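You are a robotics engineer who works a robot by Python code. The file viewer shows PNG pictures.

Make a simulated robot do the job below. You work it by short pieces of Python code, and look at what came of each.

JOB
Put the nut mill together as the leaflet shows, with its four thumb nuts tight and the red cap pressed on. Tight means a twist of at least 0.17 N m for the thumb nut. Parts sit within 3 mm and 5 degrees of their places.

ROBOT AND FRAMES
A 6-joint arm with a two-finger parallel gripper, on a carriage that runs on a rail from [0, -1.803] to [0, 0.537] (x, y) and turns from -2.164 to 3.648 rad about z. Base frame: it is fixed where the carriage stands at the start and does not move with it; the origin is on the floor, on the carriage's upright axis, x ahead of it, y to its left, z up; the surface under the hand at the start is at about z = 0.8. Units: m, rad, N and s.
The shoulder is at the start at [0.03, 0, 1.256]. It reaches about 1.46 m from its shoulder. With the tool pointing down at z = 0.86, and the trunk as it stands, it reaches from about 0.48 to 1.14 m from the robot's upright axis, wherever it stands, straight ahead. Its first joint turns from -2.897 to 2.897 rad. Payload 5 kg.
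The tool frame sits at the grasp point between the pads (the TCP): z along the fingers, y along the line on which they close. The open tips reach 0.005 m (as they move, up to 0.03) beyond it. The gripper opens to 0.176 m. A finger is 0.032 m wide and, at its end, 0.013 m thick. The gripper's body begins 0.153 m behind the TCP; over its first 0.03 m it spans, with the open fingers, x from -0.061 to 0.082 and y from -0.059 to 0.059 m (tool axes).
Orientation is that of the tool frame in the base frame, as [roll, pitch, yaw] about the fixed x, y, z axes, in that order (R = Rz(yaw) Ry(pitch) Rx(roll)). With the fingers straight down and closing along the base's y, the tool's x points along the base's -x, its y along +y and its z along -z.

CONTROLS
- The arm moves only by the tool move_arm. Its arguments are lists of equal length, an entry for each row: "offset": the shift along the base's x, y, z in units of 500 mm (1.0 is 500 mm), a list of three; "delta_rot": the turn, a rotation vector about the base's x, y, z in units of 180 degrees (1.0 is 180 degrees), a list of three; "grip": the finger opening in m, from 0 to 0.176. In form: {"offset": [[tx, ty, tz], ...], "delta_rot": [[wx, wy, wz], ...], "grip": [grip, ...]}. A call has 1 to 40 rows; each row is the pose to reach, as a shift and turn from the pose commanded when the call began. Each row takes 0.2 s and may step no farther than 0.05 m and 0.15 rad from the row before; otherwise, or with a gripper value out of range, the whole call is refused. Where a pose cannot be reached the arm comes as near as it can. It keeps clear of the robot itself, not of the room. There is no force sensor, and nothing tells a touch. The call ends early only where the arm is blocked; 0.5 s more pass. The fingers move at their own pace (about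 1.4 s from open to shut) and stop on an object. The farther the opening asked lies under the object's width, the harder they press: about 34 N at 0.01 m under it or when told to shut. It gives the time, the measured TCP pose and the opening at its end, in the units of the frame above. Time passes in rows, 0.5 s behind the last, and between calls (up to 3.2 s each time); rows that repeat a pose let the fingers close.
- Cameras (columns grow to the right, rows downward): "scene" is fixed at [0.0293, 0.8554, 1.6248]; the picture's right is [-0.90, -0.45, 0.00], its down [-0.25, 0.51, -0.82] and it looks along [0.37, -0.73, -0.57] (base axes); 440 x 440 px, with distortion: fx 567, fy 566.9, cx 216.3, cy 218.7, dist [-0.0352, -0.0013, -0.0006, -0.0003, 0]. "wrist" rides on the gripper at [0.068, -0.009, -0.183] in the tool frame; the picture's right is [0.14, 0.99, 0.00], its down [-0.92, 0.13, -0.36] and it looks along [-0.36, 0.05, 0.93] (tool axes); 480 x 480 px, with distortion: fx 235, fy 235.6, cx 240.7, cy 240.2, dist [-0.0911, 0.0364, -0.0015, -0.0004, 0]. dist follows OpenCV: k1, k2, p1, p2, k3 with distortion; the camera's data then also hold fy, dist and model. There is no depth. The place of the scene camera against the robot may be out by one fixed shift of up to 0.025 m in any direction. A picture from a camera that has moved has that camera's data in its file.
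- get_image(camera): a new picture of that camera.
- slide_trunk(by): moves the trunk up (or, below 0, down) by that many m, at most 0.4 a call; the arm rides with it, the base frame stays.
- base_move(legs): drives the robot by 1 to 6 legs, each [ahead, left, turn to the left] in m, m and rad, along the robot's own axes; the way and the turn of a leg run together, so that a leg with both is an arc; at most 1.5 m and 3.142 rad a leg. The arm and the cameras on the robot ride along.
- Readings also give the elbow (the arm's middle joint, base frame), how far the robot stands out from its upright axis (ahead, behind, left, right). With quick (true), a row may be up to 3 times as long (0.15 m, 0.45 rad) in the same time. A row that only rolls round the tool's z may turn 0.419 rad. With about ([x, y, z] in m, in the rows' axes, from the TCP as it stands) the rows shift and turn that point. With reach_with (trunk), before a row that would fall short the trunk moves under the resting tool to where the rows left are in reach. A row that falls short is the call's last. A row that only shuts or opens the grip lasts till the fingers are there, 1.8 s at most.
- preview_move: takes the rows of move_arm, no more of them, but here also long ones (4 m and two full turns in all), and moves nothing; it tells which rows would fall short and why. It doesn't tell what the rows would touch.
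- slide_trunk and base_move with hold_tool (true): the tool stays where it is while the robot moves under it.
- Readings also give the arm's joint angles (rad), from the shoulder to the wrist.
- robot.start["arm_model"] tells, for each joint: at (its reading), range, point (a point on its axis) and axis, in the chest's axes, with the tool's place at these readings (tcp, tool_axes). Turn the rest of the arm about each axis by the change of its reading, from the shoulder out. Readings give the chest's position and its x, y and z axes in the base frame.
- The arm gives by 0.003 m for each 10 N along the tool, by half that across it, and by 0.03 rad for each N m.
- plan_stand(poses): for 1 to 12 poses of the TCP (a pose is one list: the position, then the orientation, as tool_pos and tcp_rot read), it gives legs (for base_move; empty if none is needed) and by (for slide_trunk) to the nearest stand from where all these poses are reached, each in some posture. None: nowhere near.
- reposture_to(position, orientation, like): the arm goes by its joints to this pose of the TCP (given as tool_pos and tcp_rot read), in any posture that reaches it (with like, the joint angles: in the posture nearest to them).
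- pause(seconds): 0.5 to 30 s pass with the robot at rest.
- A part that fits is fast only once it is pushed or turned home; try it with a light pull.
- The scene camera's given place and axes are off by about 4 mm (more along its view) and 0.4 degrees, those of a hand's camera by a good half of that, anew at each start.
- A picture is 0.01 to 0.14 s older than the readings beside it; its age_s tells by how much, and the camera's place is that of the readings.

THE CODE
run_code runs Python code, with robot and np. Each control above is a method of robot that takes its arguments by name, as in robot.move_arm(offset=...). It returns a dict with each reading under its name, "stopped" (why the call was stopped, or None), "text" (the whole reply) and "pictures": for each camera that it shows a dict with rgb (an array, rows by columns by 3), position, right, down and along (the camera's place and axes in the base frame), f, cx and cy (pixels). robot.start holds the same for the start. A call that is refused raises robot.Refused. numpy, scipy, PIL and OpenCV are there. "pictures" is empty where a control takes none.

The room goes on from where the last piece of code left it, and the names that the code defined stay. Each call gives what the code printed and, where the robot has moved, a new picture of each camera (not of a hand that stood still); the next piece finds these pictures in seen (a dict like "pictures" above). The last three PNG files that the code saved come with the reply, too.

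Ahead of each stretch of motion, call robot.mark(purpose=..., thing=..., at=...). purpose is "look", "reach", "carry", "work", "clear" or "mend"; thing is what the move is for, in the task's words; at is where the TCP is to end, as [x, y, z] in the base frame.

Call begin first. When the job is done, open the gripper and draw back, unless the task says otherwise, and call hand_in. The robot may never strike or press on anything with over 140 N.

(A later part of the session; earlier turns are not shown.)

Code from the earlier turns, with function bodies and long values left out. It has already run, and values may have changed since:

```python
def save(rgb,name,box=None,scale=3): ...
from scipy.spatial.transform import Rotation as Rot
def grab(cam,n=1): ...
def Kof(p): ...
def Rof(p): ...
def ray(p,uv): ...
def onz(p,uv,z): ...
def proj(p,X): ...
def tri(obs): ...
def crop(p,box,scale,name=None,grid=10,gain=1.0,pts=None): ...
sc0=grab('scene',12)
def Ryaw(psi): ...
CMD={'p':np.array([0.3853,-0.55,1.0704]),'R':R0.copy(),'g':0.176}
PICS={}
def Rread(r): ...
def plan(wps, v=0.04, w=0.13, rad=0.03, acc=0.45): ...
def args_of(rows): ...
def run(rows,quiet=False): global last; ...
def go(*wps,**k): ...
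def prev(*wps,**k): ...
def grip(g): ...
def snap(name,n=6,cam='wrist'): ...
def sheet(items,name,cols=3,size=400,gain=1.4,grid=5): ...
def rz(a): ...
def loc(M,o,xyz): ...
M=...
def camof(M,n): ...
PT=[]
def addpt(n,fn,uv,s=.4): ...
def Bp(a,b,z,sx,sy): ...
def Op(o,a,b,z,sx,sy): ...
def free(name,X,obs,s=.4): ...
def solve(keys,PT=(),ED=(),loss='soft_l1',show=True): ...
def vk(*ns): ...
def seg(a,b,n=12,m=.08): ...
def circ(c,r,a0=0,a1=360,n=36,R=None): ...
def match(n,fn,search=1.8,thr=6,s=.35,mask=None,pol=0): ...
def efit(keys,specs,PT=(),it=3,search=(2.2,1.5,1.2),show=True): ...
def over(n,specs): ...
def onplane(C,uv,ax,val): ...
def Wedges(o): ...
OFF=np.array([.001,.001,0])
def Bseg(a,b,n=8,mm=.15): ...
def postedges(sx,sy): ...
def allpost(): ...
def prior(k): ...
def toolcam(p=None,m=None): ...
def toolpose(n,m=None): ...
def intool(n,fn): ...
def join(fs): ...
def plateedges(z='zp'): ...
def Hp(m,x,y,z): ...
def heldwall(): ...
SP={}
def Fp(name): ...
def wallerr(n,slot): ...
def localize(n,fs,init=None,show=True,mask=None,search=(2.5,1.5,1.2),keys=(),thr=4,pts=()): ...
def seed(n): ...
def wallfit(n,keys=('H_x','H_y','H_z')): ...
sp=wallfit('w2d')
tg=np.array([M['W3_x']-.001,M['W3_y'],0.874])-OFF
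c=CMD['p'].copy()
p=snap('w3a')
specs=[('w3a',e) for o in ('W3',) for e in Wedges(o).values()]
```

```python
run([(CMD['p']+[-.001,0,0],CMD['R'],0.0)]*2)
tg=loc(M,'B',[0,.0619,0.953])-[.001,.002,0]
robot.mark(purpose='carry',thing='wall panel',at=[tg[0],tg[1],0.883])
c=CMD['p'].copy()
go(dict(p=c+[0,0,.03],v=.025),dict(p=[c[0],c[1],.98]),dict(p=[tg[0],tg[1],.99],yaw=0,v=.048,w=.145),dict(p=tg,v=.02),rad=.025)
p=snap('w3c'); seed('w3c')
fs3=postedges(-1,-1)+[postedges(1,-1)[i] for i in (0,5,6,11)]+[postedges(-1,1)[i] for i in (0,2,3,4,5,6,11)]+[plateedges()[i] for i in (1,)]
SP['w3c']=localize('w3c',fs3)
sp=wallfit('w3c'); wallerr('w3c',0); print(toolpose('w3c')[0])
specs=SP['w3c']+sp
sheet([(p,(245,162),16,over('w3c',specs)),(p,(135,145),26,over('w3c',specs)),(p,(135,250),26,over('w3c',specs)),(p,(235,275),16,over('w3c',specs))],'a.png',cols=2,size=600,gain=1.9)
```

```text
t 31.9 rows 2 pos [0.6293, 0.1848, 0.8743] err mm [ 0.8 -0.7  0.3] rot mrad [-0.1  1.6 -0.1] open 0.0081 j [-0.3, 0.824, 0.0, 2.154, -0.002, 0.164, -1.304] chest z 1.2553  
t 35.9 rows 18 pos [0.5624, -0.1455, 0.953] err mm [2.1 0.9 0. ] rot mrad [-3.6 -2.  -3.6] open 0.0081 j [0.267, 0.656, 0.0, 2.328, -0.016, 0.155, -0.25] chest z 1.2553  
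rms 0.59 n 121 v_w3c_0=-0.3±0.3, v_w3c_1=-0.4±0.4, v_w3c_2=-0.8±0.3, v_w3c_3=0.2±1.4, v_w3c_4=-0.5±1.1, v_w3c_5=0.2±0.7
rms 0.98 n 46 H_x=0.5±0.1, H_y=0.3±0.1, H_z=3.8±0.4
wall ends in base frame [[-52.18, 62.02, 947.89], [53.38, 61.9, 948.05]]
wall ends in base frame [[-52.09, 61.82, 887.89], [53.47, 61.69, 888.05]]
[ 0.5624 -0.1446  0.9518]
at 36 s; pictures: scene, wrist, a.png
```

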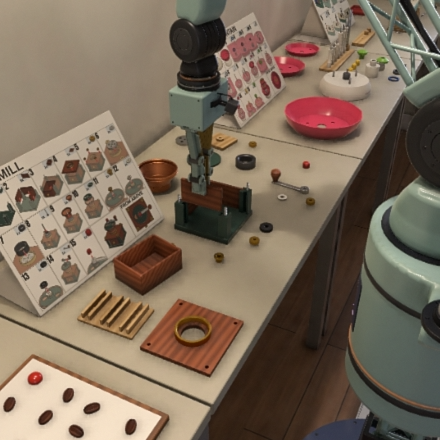

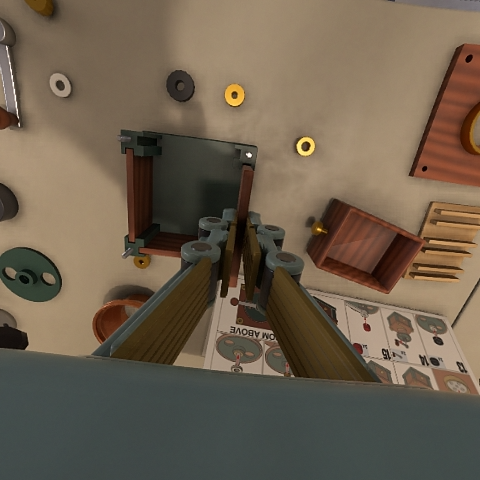

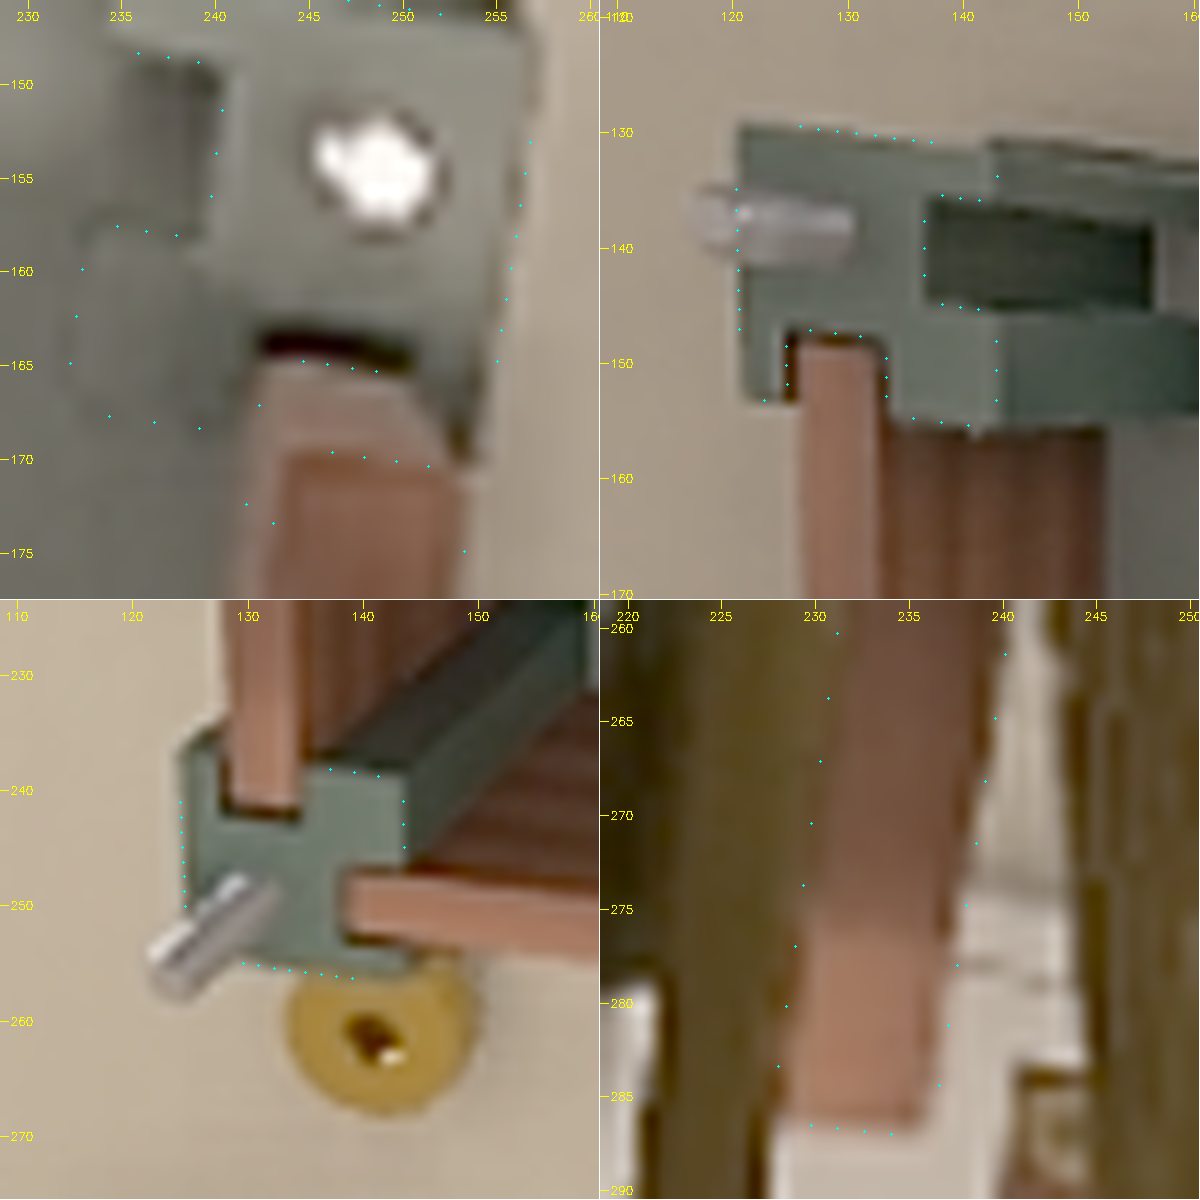

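```python
c=CMD['p']+[-.0007,.0001,0]
go(dict(p=c+[0,0,-.005],v=.004),dict(p=c+[0,0,-.015],v=.005),rad=.001)
p=snap('w3d'); seed('w3d')
SP['w3d']=localize('w3d',fs3)
sp=wallfit('w3d'); wallerr('w3d',0); print(toolpose('w3d')[0])
sheet([(PICS['w3c'],(249,168),18),(p,(249,168),18),(PICS['w3c'],(240,275),18),(p,(240,275),18)],'a.png',cols=2,size=450,gain=1.9)
```

```text
t 37.1 rows 4 pos [0.5596, -0.1461, 0.9381] err mm [-0.   0.2  0.1] rot mrad [-1.6 -2.  -2.6] open 0.0081 j [0.267, 0.681, 0.0, 2.332, -0.014, 0.127, -0.251] chest z 1.2553  
rms 0.77 n 119 v_w3d_0=0.7±0.3, v_w3d_1=1.0±0.4, v_w3d_2=-2.2±0.3, v_w3d_3=0.5±1.5, v_w3d_4=-0.1±1.1, v_w3d_5=0.6±0.7
rms 1.18 n 46 H_x=0.3±0.2, H_y=0.4±0.1, H_z=4.1±0.4
wall ends in base frame [[-53.55, 62.36, 933.39], [52.01, 62.32, 933.59]]
wall ends in base frame [[-53.44, 62.08, 873.39], [52.11, 62.05, 873.59]]
[ 0.5608 -0.1444  0.9376]
at 37 s; pictures: scene, wrist, a.png
```

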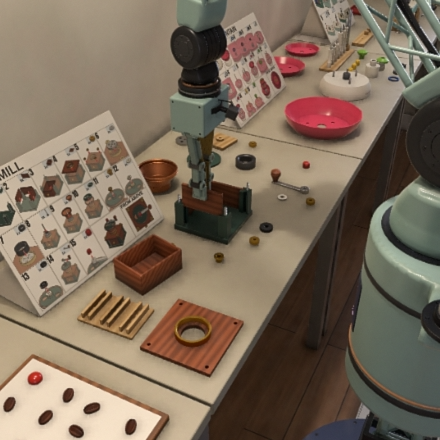

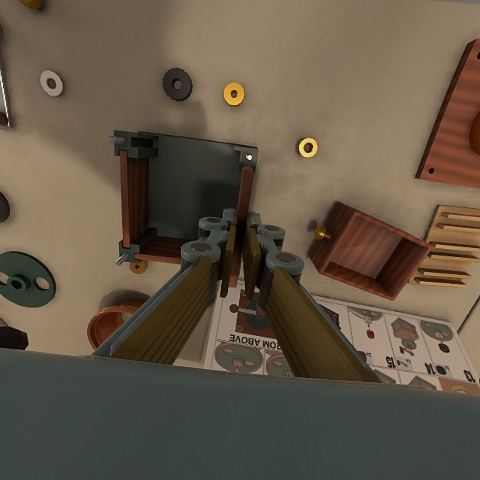

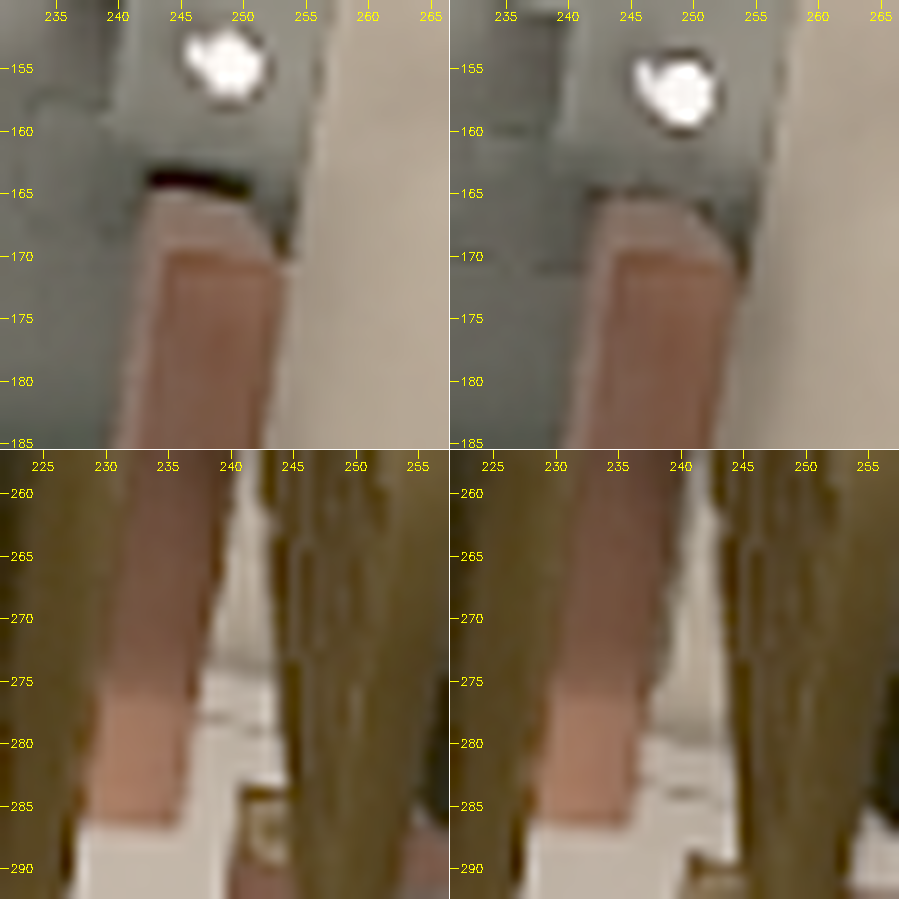

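```python
c=CMD['p']+[.0004,0,0]; c[2]=.882
go(dict(p=c,v=.015))
robot.mark(purpose='clear',thing='wall panel',at=[CMD['p'][0],CMD['p'][1],.95])
grip(.028); p=snap('w3f'); seed('w3f')
SP['w3f']=localize('w3f',fs3)
M.update(D_t=.006,D_zk=.828,D_yk=.083,D_rk=.007)
def Dseg(a,b,n=14,mm=.12):
    def val(m,s):
        if isinstance(s,str):
            sg=-1 if s[0]=='-' else 1; s=s.lstrip('-')
            return sg*({'ix':m['D_hx']-m['D_t'],'iy':m['D_hy']-m['D_t'],'zt':m['zt']}.get(s) or m['D_'+s])
        return s
    return lambda m: seg(loc(m,'D',[val(m,s) for s in a]),loc(m,'D',[val(m,s) for s in b]),n,mm)
def Drim(x='hx',y='hy',z='z'): return [Dseg((x,'-'+y,z),(x,y,z)),Dseg(('-'+x,'-'+y,z),('-'+x,y,z)),Dseg(('-'+x,y,z),(x,y,z)),Dseg(('-'+x,'-'+y,z),(x,'-'+y,z))]
sp=[(n,join(Drim()+Drim('ix','iy'))) for n in ('m1','w3c','w3d','w2c')]
X,e=tri([(camof(M,'m1'),(205.6,153.5)),(camof(M,'w3c'),(316,229)),(camof(M,'w1c'),(252,312.5))]); print('knob',X,e,(X-loc(M,'D',[0,0,0]))@rz(M['D_a']))
sheet([(PICS['m1'],(215,205),65,over('m1',sp)),(PICS['w3c'],(365,245),65,over('w3c',sp)),(PICS['w1c'],(240,335),50,proj(camof(M,'w1c'),X)),(p,(190,230),130)],'a.png',cols=2,size=650,gain=1.5)
```

```text
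t 38.5 rows 5 pos [0.56, -0.1461, 0.8816] err mm [-0.   0.2 -0.4] rot mrad [-1.6  0.  -2.6] open 0.0081 j [0.269, 0.784, 0.0, 2.328, -0.051, 0.03, -0.216] chest z 1.2554  
t 39.5 rows 1 pos [0.5601, -0.1464, 0.8817] err mm [ 0.1 -0.1 -0.3] rot mrad [-1.6  0.  -2.6] open 0.0274 j [0.269, 0.785, 0.0, 2.328, -0.052, 0.028, -0.215] chest z 1.2553  
rms 0.75 n 120 v_w3f_0=-0.6±0.2, v_w3f_1=-0.7±0.3, v_w3f_2=0.4±0.2, v_w3f_3=-0.4±1.5, v_w3f_4=0.3±0.9, v_w3f_5=-0.5±0.6
knob [ 0.5812 -0.0353  0.8314] [array([-0.6, -0.4]), array([ 0.6, -0.8]), array([-0.5,  0.1])] [ 0.0004 -0.0763  0.8314]
at 39 s; pictures: scene, wrist, a.png
```

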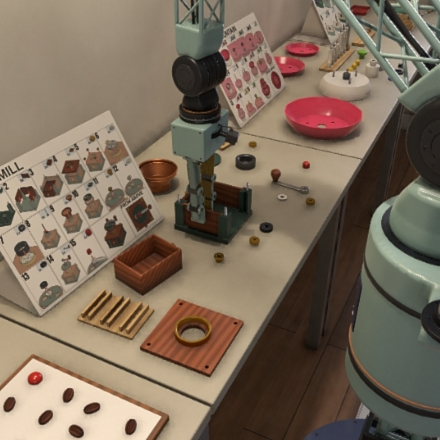

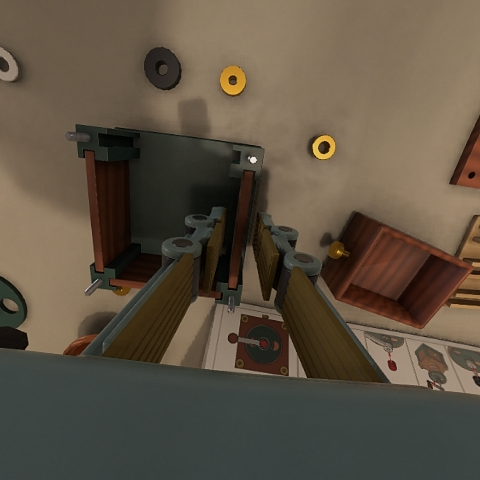

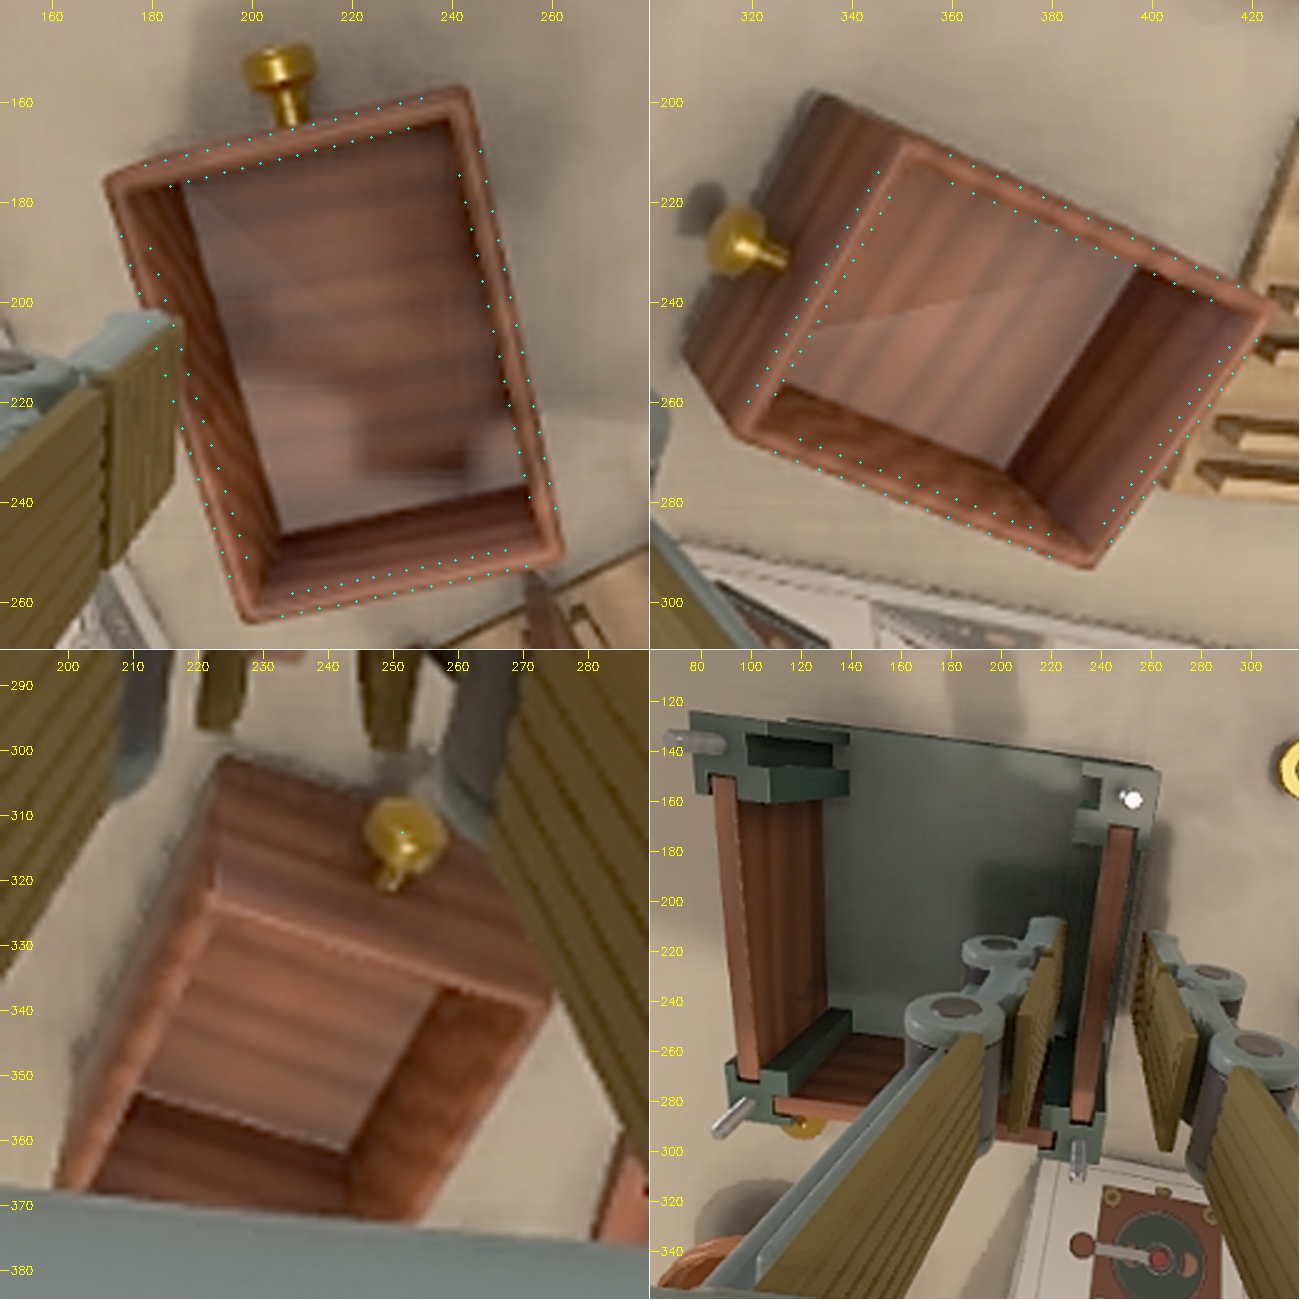

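```python
sp=[('m1',join(Drim()+Drim('ix','iy')),dict(mask=lambda u:not(u[0]<190 and u[1]>197))),('w3c',join(Drim()+Drim('ix','iy'))),('w3f',join(Drim()+Drim('ix','iy'))),('r1',join(Drim()+Drim('ix','iy')))]
ED=efit(['D_x','D_y','D_a','D_hx','D_hy','D_z','D_t'],sp,PT)
tg=loc(M,'D',[0,-M['D_hy']+M['D_t']/2,0.870])-OFF; yawD=np.degrees(M['D_a']); print(tg,yawD)
robot.mark(purpose='reach',thing='drawer',at=tg.tolist())
c=CMD['p'].copy()
go(dict(p=[c[0],c[1],.955]),dict(p=[tg[0],tg[1],.935],yaw=yawD),dict(p=tg+[0,0,.012],v=.025),rad=.025)
p=snap('d1'); seed('d1')
SP['d1']=localize('d1',Drim()+Drim('ix','iy'),mask=lambda u:u[0]>300 or u[1]<205)
t,R=toolpose('d1'); print((t-loc(M,'D',[0,0,0]))@rz(M['D_a']), np.degrees(np.arctan2(R[1,1],R[0,1]))-90-yawD)
sc=grab('scene',6); PICS['sc2']=sc
sheet([(p,(290,230),120,over('d1',SP['d1'])),(sc,(165,240),35)],'a.png',cols=2,size=700,gain=1.5)
```

```text
rms 1.39 n 650 D_x=599.4±0.0, D_y=38.5±0.1, D_a=-252.4±1.2, D_hx=45.3±0.0, D_hy=62.1±0.1, D_z=856.3±0.1, D_t=4.8±0.1
[ 0.5834 -0.0204  0.87  ] -14.463058372741848
t 41.7 rows 9 pos [0.5849, -0.0219, 0.8825] err mm [ 1.5 -1.5  0.5] rot mrad [ 0.4  4.  -0.2] open 0.0274 j [0.04, 0.787, 0.0, 2.314, 0.045, 0.044, 0.168] chest z 1.2553  
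rms 1.66 n 84 v_d1_0=-1.9±0.3, v_d1_1=-0.6±0.4, v_d1_2=1.4±0.4, v_d1_3=-0.0±1.4, v_d1_4=-0.2±1.5, v_d1_5=-2.2±1.8
[-0.0002 -0.0614  0.8837] -0.03505170244921629
at 42 s; pictures: scene, wrist, a.png
```

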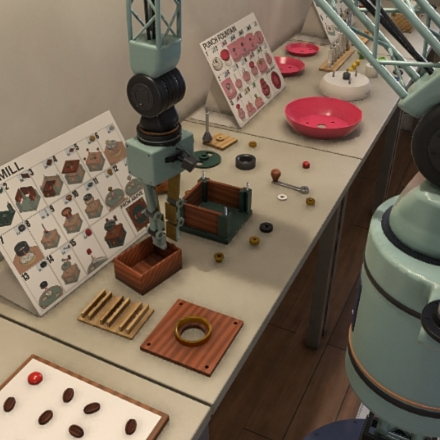

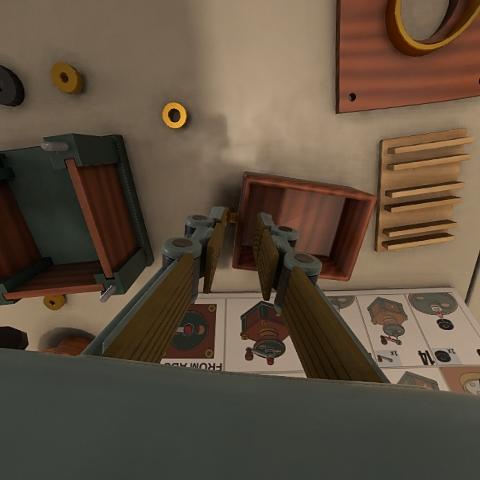

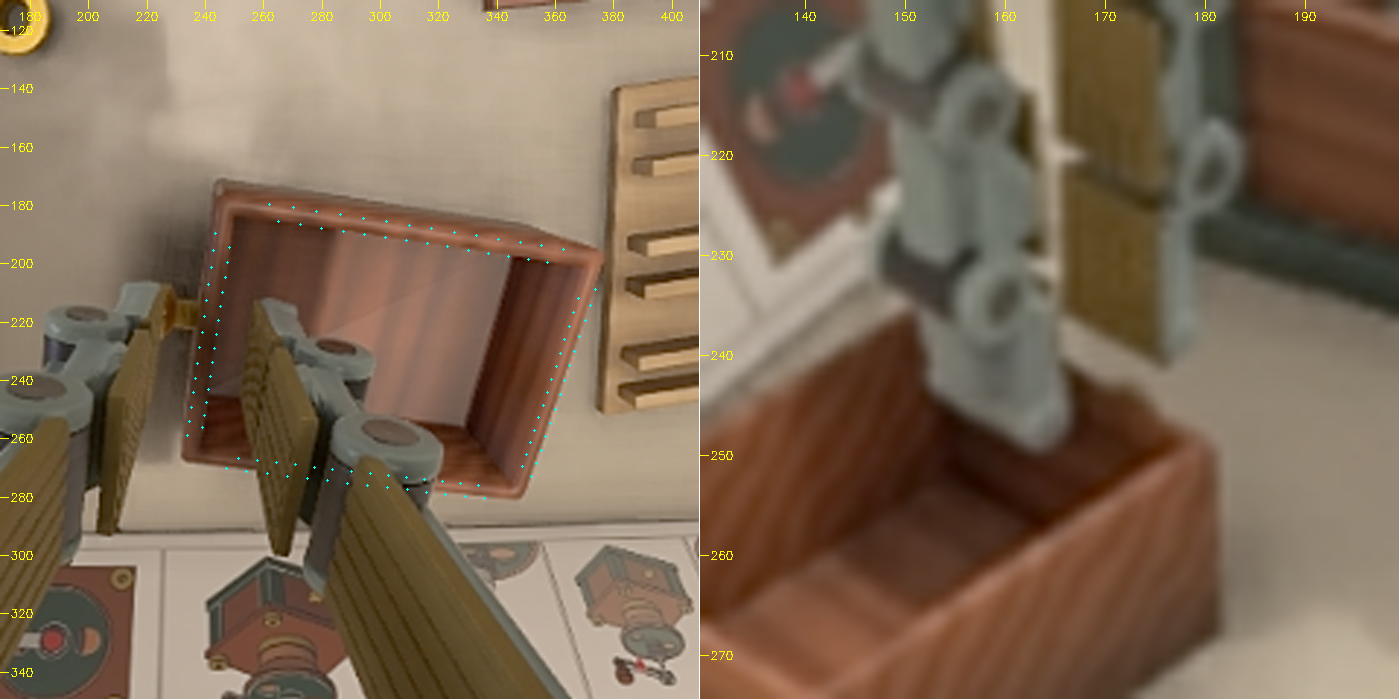

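```python
Cs=camof(M,'sc0'); seed('d1'); t,R=toolpose('d1')
for xy,uv in [((.016,-.0137),(176,241.2)),((-.016,-.0137),(165.3,236.3))]:
    zs=np.linspace(.01,.04,301); U=proj(Cs,np.c_[np.full(301,xy[0]),np.full(301,xy[1]),zs]@R.T+t); d=np.linalg.norm(U-uv,axis=1); print(zs[d.argmin()],d.min())
tg=CMD['p']+[0,.0006,0]; tg[2]=.869
go(dict(p=tg,v=.015)); grip(0.0)
p=snap('d2')
sheet([(p,(270,230),100),(grab('scene',4),(165,240),35)],'a.png',cols=2,size=600,gain=1.5)
```

```text
0.026999999999999996 0.4514471045848612
0.028499999999999998 1.2500718364211252
t 42.6 rows 2 pos [0.5841, -0.0195, 0.8686] err mm [ 0.7  0.3 -0.4] rot mrad [-0.1  2.1  1.8] open 0.0274 j [0.037, 0.81, 0.0, 2.313, 0.061, 0.021, 0.152] chest z 1.2553  
t 43.3 rows 1 pos [0.5841, -0.0195, 0.8686] err mm [ 0.7  0.3 -0.4] rot mrad [1.8 0.6 0.8] open 0.0062 j [0.037, 0.81, 0.0, 2.313, 0.066, 0.021, 0.147] chest z 1.2553
at 43 s; pictures: scene, wrist, a.png
```

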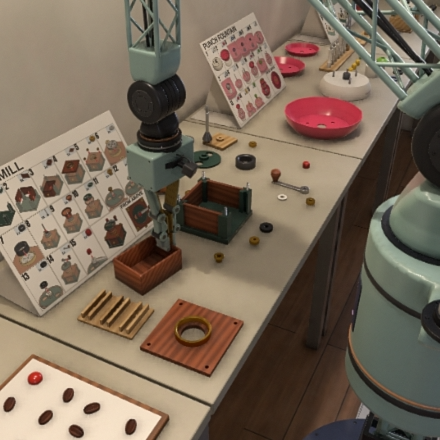

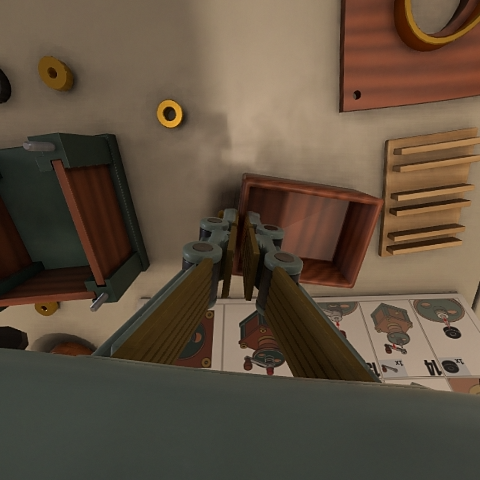

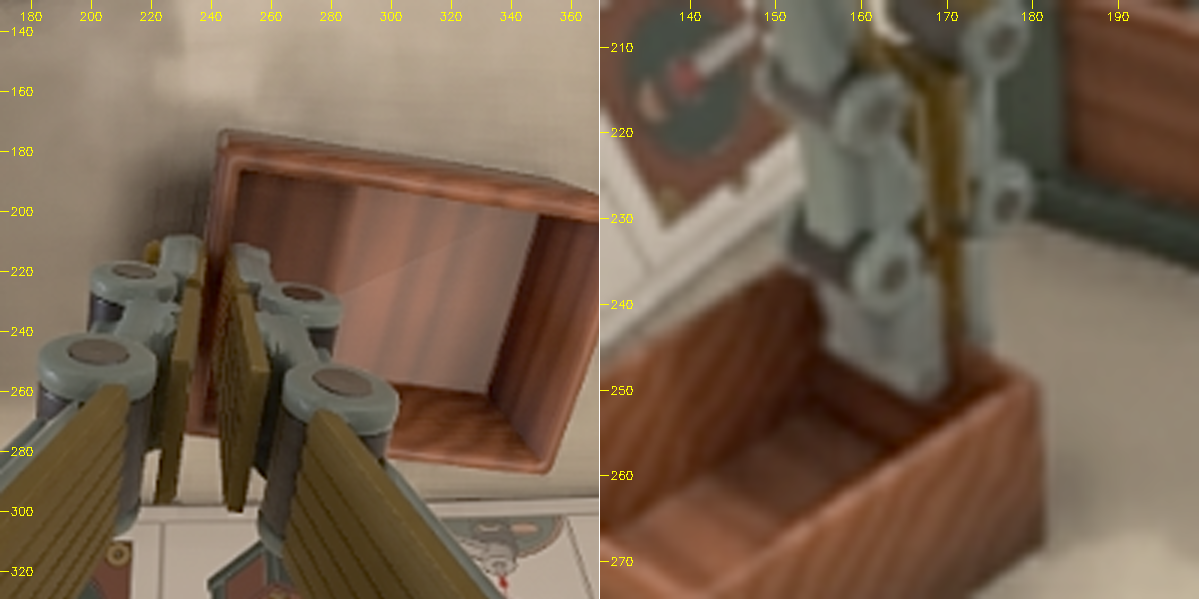

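```python
tg=loc(M,'B',[-.0632-.025,0,0.965])-[.001,.0015,0]
robot.mark(purpose='carry',thing='drawer',at=[tg[0]+.025,tg[1],0.885])
c=CMD['p'].copy()
go(dict(p=c+[0,0,.03],v=.02),dict(p=[c[0],c[1],.985],v=.035),dict(p=[tg[0],tg[1],.99],yaw=-90,v=.035,w=.12),dict(p=tg,v=.02),rad=.02)
p=snap('d3'); seed('d3'); sc=grab('scene',6); PICS['sc3']=sc
sheet([(p,(300,230),110,over('d3',[('d3',join(allpost()))])),(sc,(220,200),50)],'a.png',cols=2,size=700,gain=1.5)
```

```text
t 47.5 rows 18 pos [0.4709, -0.2056, 0.965] err mm [-1.2  2.1  0. ] rot mrad [1.  1.6 4.2] open 0.0062 j [0.44, 0.606, 0.0, 2.459, 0.012, 0.079, 1.117] chest z 1.2553
at 48 s; pictures: scene, wrist, a.png
```

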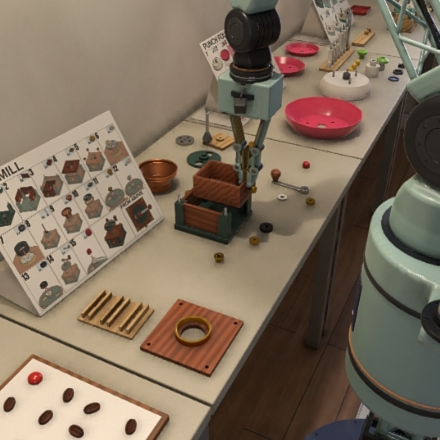

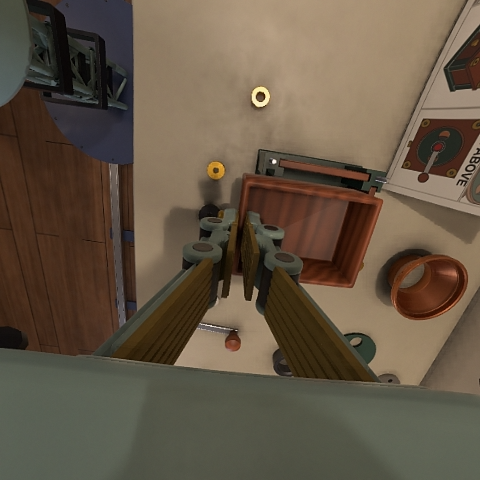

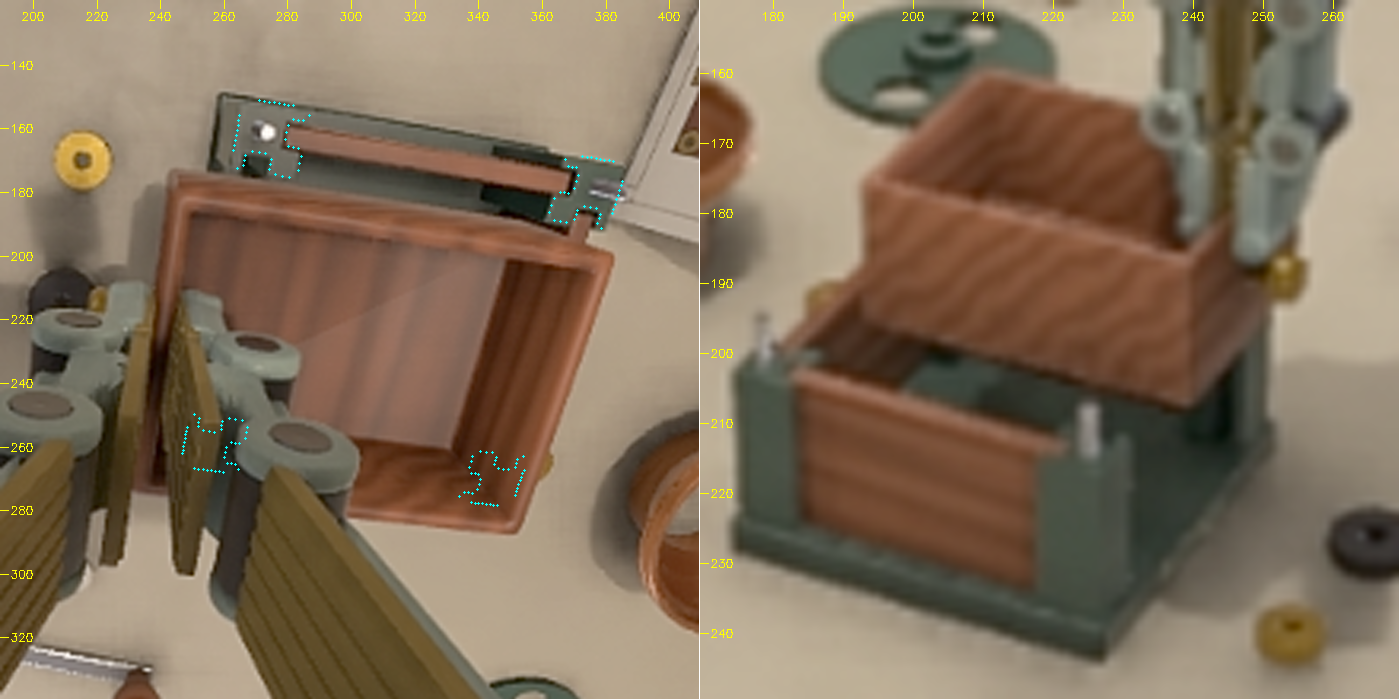

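```python
SP['d3']=localize('d3',postedges(-1,1)+postedges(1,1)+[plateedges()[2]],mask=lambda u:u[1]<175+(u[0]-245)*.14)
t,R=toolpose('d3'); print(t,Rot.from_matrix(R@CMD['R'].T).as_rotvec())
Dold={k:M[k] for k in M if k.startswith('D_')}
M['D_a']=-np.pi/2; M['D_x']=t[0]+.059; M['D_y']=t[1]; M['D_z']=t[2]-.0127; M['D_t']=.006
rim=Drim(); bot=[Dseg(('-hx','-hy',t[2]-.067),('-hx','hy',t[2]-.067))]
sp=[('d3',join([rim[0],rim[2]]),dict(mask=lambda u:u[0]>302)),('d3',join([Drim('ix','iy')[1],Drim('ix','iy')[3]]),dict(mask=lambda u:u[1]<208)),('d3',join(bot))]
efit(['D_x','D_y','D_a'],sp)
print('drawer in base',(loc(M,'D',[0,0,0])-loc(M,'B',[0,0,0]))*1e3,np.degrees(M['D_a']-M['B_a']))
sheet([(p,(310,225),85,over('d3',sp+SP['d3']))],'a.png',cols=1,size=1000,gain=1.5)
```

```text
rms 1.34 n 109 v_d3_0=0.1±0.4, v_d3_1=-1.3±0.4, v_d3_2=0.1±0.4, v_d3_3=1.1±1.4, v_d3_4=0.2±1.4, v_d3_5=4.3±1.4
[ 0.4724 -0.206   0.9649] [0.0032 0.0035 0.0089]
rms 1.06 n 54 D_x=530.5±0.1, D_y=-204.5±0.1, D_a=-1560.7±2.1
drawer in base [-30.8132   1.851    0.    ] -89.37462682111234
at 48 s; pictures: a.png
```

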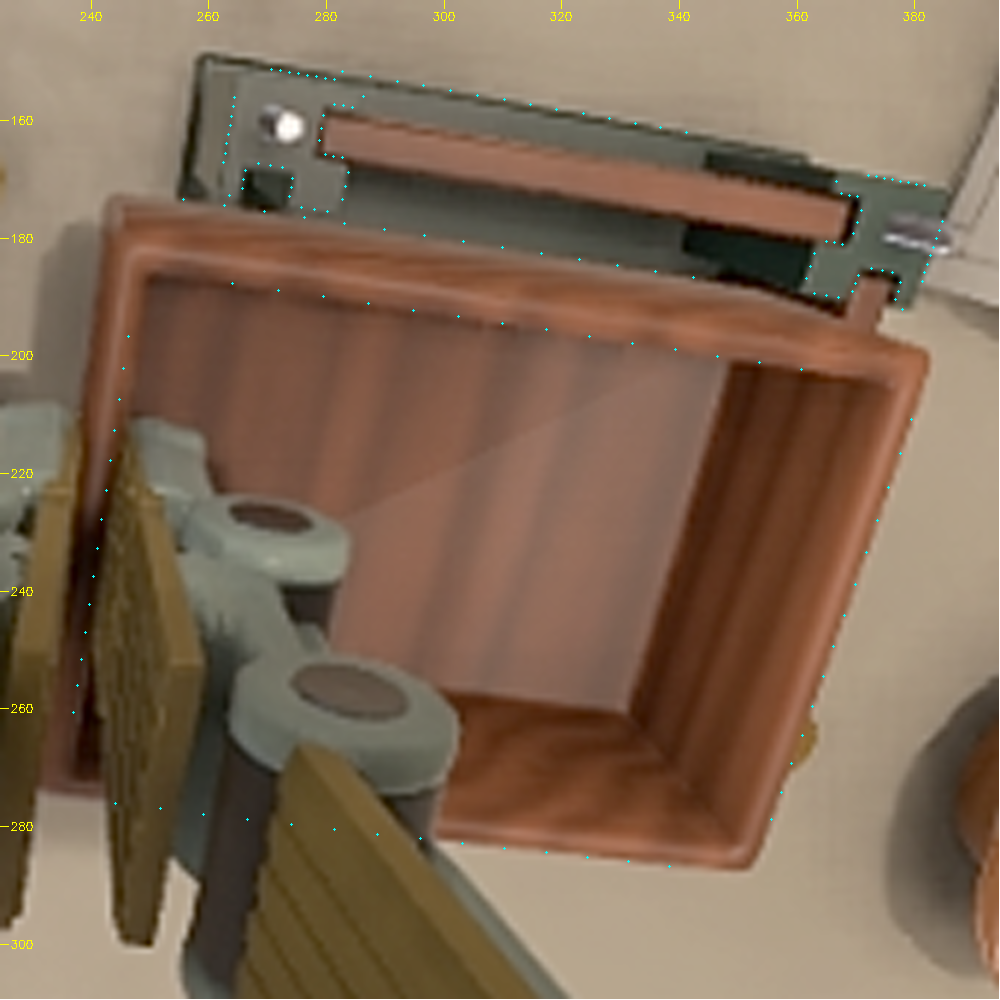

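```python
c=CMD['p']+[0,-.0012,0]
go(dict(p=c+[0,0,-.012],yaw=-90.5,v=.012),dict(p=c+[0,0,-.028],v=.01),rad=.002)
p=snap('d4'); seed('d4')
SP['d4']=localize('d4',postedges(-1,1)+postedges(1,1)+[plateedges()[2]],mask=lambda u:u[1]<175+(u[0]-245)*.14)
t,R=toolpose('d4'); print(t,Rot.from_matrix(R@CMD['R'].T).as_rotvec())
sheet([(PICS['d3'],(320,225),90),(p,(320,225),90)],'a.png',cols=2,size=650,gain=1.5)
```

```text
t 48.8 rows 4 pos [0.471, -0.2094, 0.9371] err mm [-1.1 -0.5  0.1] rot mrad [-0.  -1.6  2.9] open 0.0062 j [0.443, 0.663, 0.0, 2.463, 0.066, 0.014, 1.068] chest z 1.2553  
rms 1.25 n 109 v_d4_0=1.0±0.3, v_d4_1=-1.4±0.4, v_d4_2=0.7±0.4, v_d4_3=1.2±1.4, v_d4_4=-0.3±1.4, v_d4_5=3.1±1.2
[ 0.4731 -0.2081  0.9369] [ 0.0018 -0.0006  0.0075]
at 49 s; pictures: scene, wrist, a.png
```

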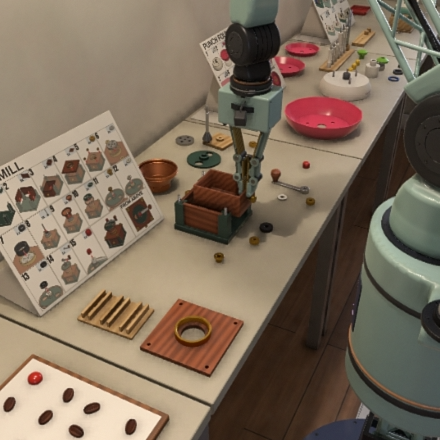

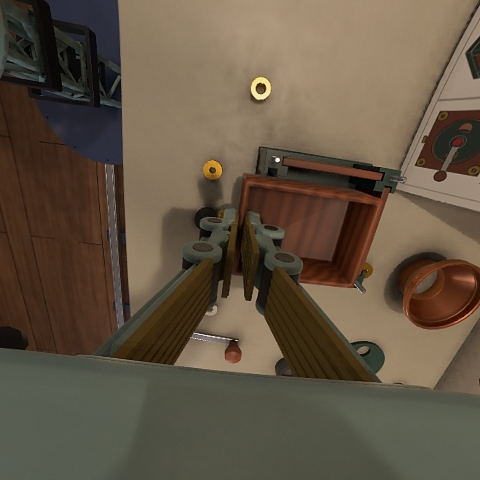

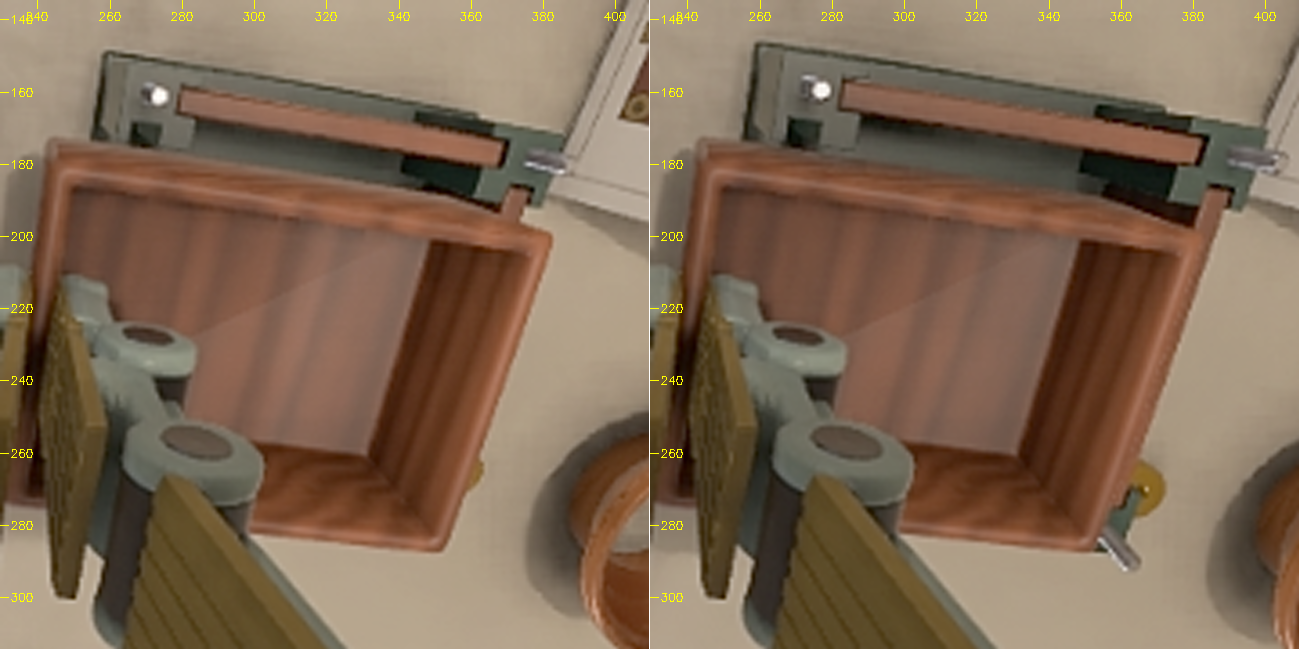

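```python
c=CMD['p']+[0,.0006,0]; c[2]=.8848
robot.mark(purpose='work',thing='drawer',at=(c+[.0255,0,0]).tolist())
go(dict(p=c,v=.018),dict(p=c+[.0255,0,0],v=.009),rad=.003)
p=snap('d5'); seed('d5')
SP['d5']=localize('d5',postedges(-1,1)+postedges(1,1)+postedges(1,-1)+[plateedges()[2]])
t,R=toolpose('d5'); print(t,Rot.from_matrix(R@CMD['R'].T).as_rotvec())
sheet([(p,(320,225),95,over('d5',SP['d5'])),(grab('scene',4),(220,205),45)],'a.png',cols=2,size=700,gain=1.5)
```

```text
t 50.6 rows 7 pos [0.4963, -0.2082, 0.8868] err mm [-1.3  0.1  2. ] rot mrad [1.  0.6 2.9] open 0.0062 j [0.421, 0.77, 0.0, 2.41, -0.037, -0.038, 1.192] chest z 1.2553  
rms 0.91 n 150 v_d5_0=1.3±0.3, v_d5_1=-0.2±0.2, v_d5_2=-0.4±0.2, v_d5_3=0.8±0.9, v_d5_4=-0.0±1.4, v_d5_5=-0.8±0.6
[ 0.4985 -0.2067  0.8855] [0.0019 0.0008 0.003 ]
at 51 s; pictures: scene, wrist, a.png
```

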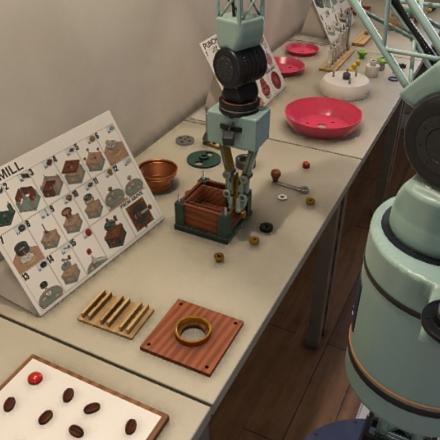

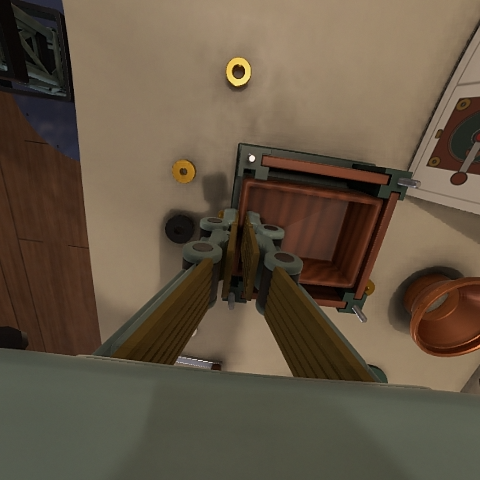

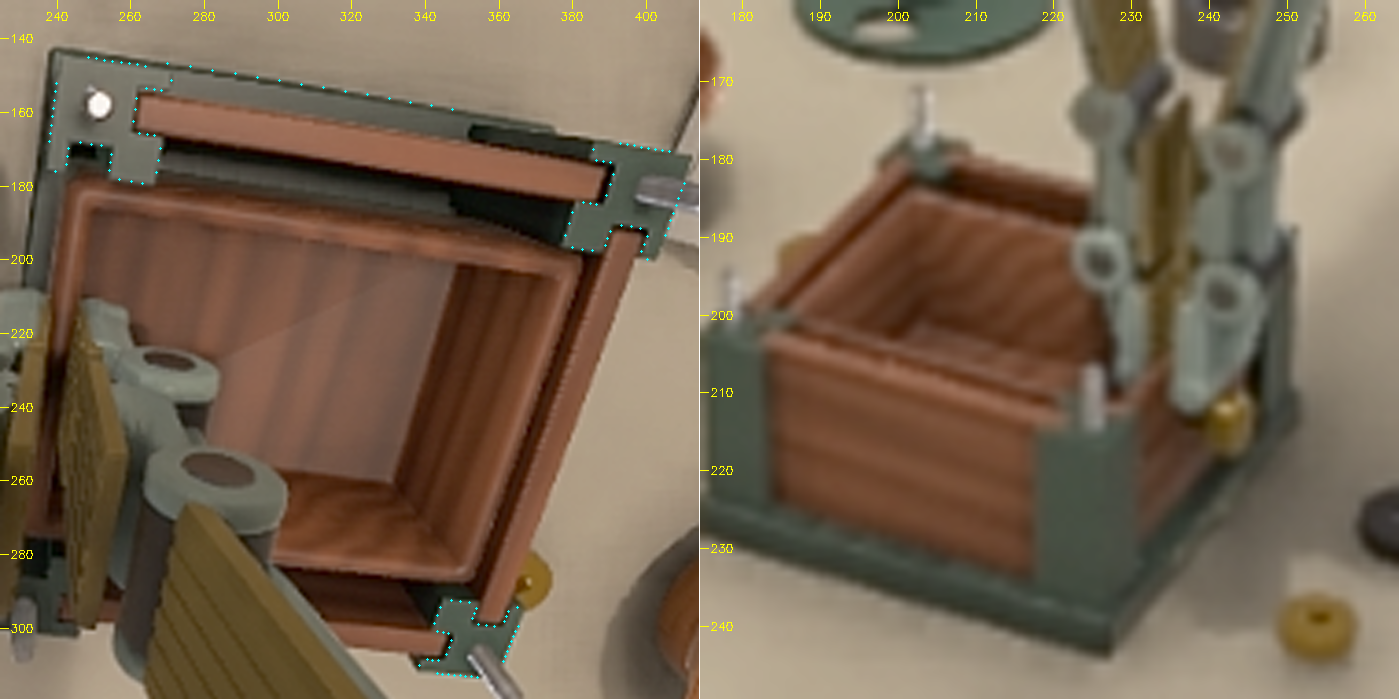

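```python
robot.mark(purpose='clear',thing='drawer',at=[CMD['p'][0],CMD['p'][1],.95])
grip(.028); p=snap('d6'); seed('d6')
M.update(T_rh=.0035,T_ro=.033,T_ri=.028,T_zr=.824,T_rb=.022)
def Tc(m,x,y,z): return loc(m,'T',[x,y,z])
def Thole(sx,sy): return lambda m:circ(Tc(m,sx*m['T_st'],sy*m['T_st'],m['T_z']),m['T_rh'],n=12)
def Tedge(i,z='T_z'):
    c=[(1,-1),(1,1),(-1,1),(-1,-1)]; a,b=c[i],c[(i+1)%4]
    return lambda m:seg(Tc(m,a[0]*m['T_h'],a[1]*m['T_h'],m[z]),Tc(m,b[0]*m['T_h'],b[1]*m['T_h'],m[z]),16,.05)
def Tring(r,z,a0=0,a1=360,n=36): return lambda m:circ(Tc(m,0,0,m[z]),m[r],a0,a1,n)
for n in ('w1a','w2a','w3a'): seed(n)
holes=[Thole(a,b) for a in(1,-1) for b in(1,-1)]
sp=[(n,join(holes+[Tedge(1),Tedge(2),Tring('T_ri','T_zr'),Tring('T_ro','T_zr',100,260,16)])) for n in ('r1','w1a','w2a','w3a')]+[('m1',join(holes[1:]+[Tedge(2),Tring('T_ri','T_zr'),Tring('T_ro','T_zr',60,220,16)]))]+[('sc0',join(holes+[Tedge(2),Tedge(3),Tring('T_ri','T_zr'),Tring('T_ro','T_zr',220,380,16)]))]
ED=efit([k for k in M if k.startswith('T_')]+vk('w1a','w2a','w3a'),sp,PT,search=(3,2,1.2))
sheet([(PICS['w1a'],(360,210),85,over('w1a',sp)),(PICS['w3a'],(410,220),70,over('w3a',sp)),(sc0,(193,335),55,over('sc0',sp)),(p,(320,225),95)],'a.png',cols=2,size=650,gain=1.5)
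```

```text
t 51.1 rows 1 pos [0.4965, -0.2082, 0.8865] err mm [-1.1  0.1  1.7] rot mrad [1.  0.6 2.9] open 0.0278 j [0.421, 0.771, 0.0, 2.41, -0.045, -0.038, 1.199] chest z 1.2553  
rms 59816.26 n 1010 T_x=418.1±0.1, T_y=164.9±0.1, T_a=8.5±0.7, T_h=75.2±0.1, T_z=811.2±0.1, T_st=62.7±0.0, T_rh=3.5±0.0, T_ro=31.1±0.1, T_ri=31.2±0.0, T_zr=823.3±0.1, T_rb=22.0±50.0, v_w1a_0=-0.0±0.3, v_w1a_1=-0.4±0.4, v_w1a_2=0.3±0.4, v_w1a_3=-0.2±1.2, v_w1a_4=0.0±1.2, v_w1a_5=-1.2±1.0, v_w2a_0=1.9±0.3, v_w2a_1=0.4±0.4, v_w2a_2=0.4±0.4, v_w2a_3=-0.6±1.1, v_w2a_4=1.0±1.2, v_w2a_5=-0.9±1.0, v_w3a_0=1.3±0.3, v_w3a_1=-0.1±0.4, v_w3a_2=0.8±0.4, v_w3a_3=0.4±1.3, v_w3a_4=-0.2±1.1, v_w3a_5=1.1±1.0
at 51 s; pictures: scene, wrist, a.png
```

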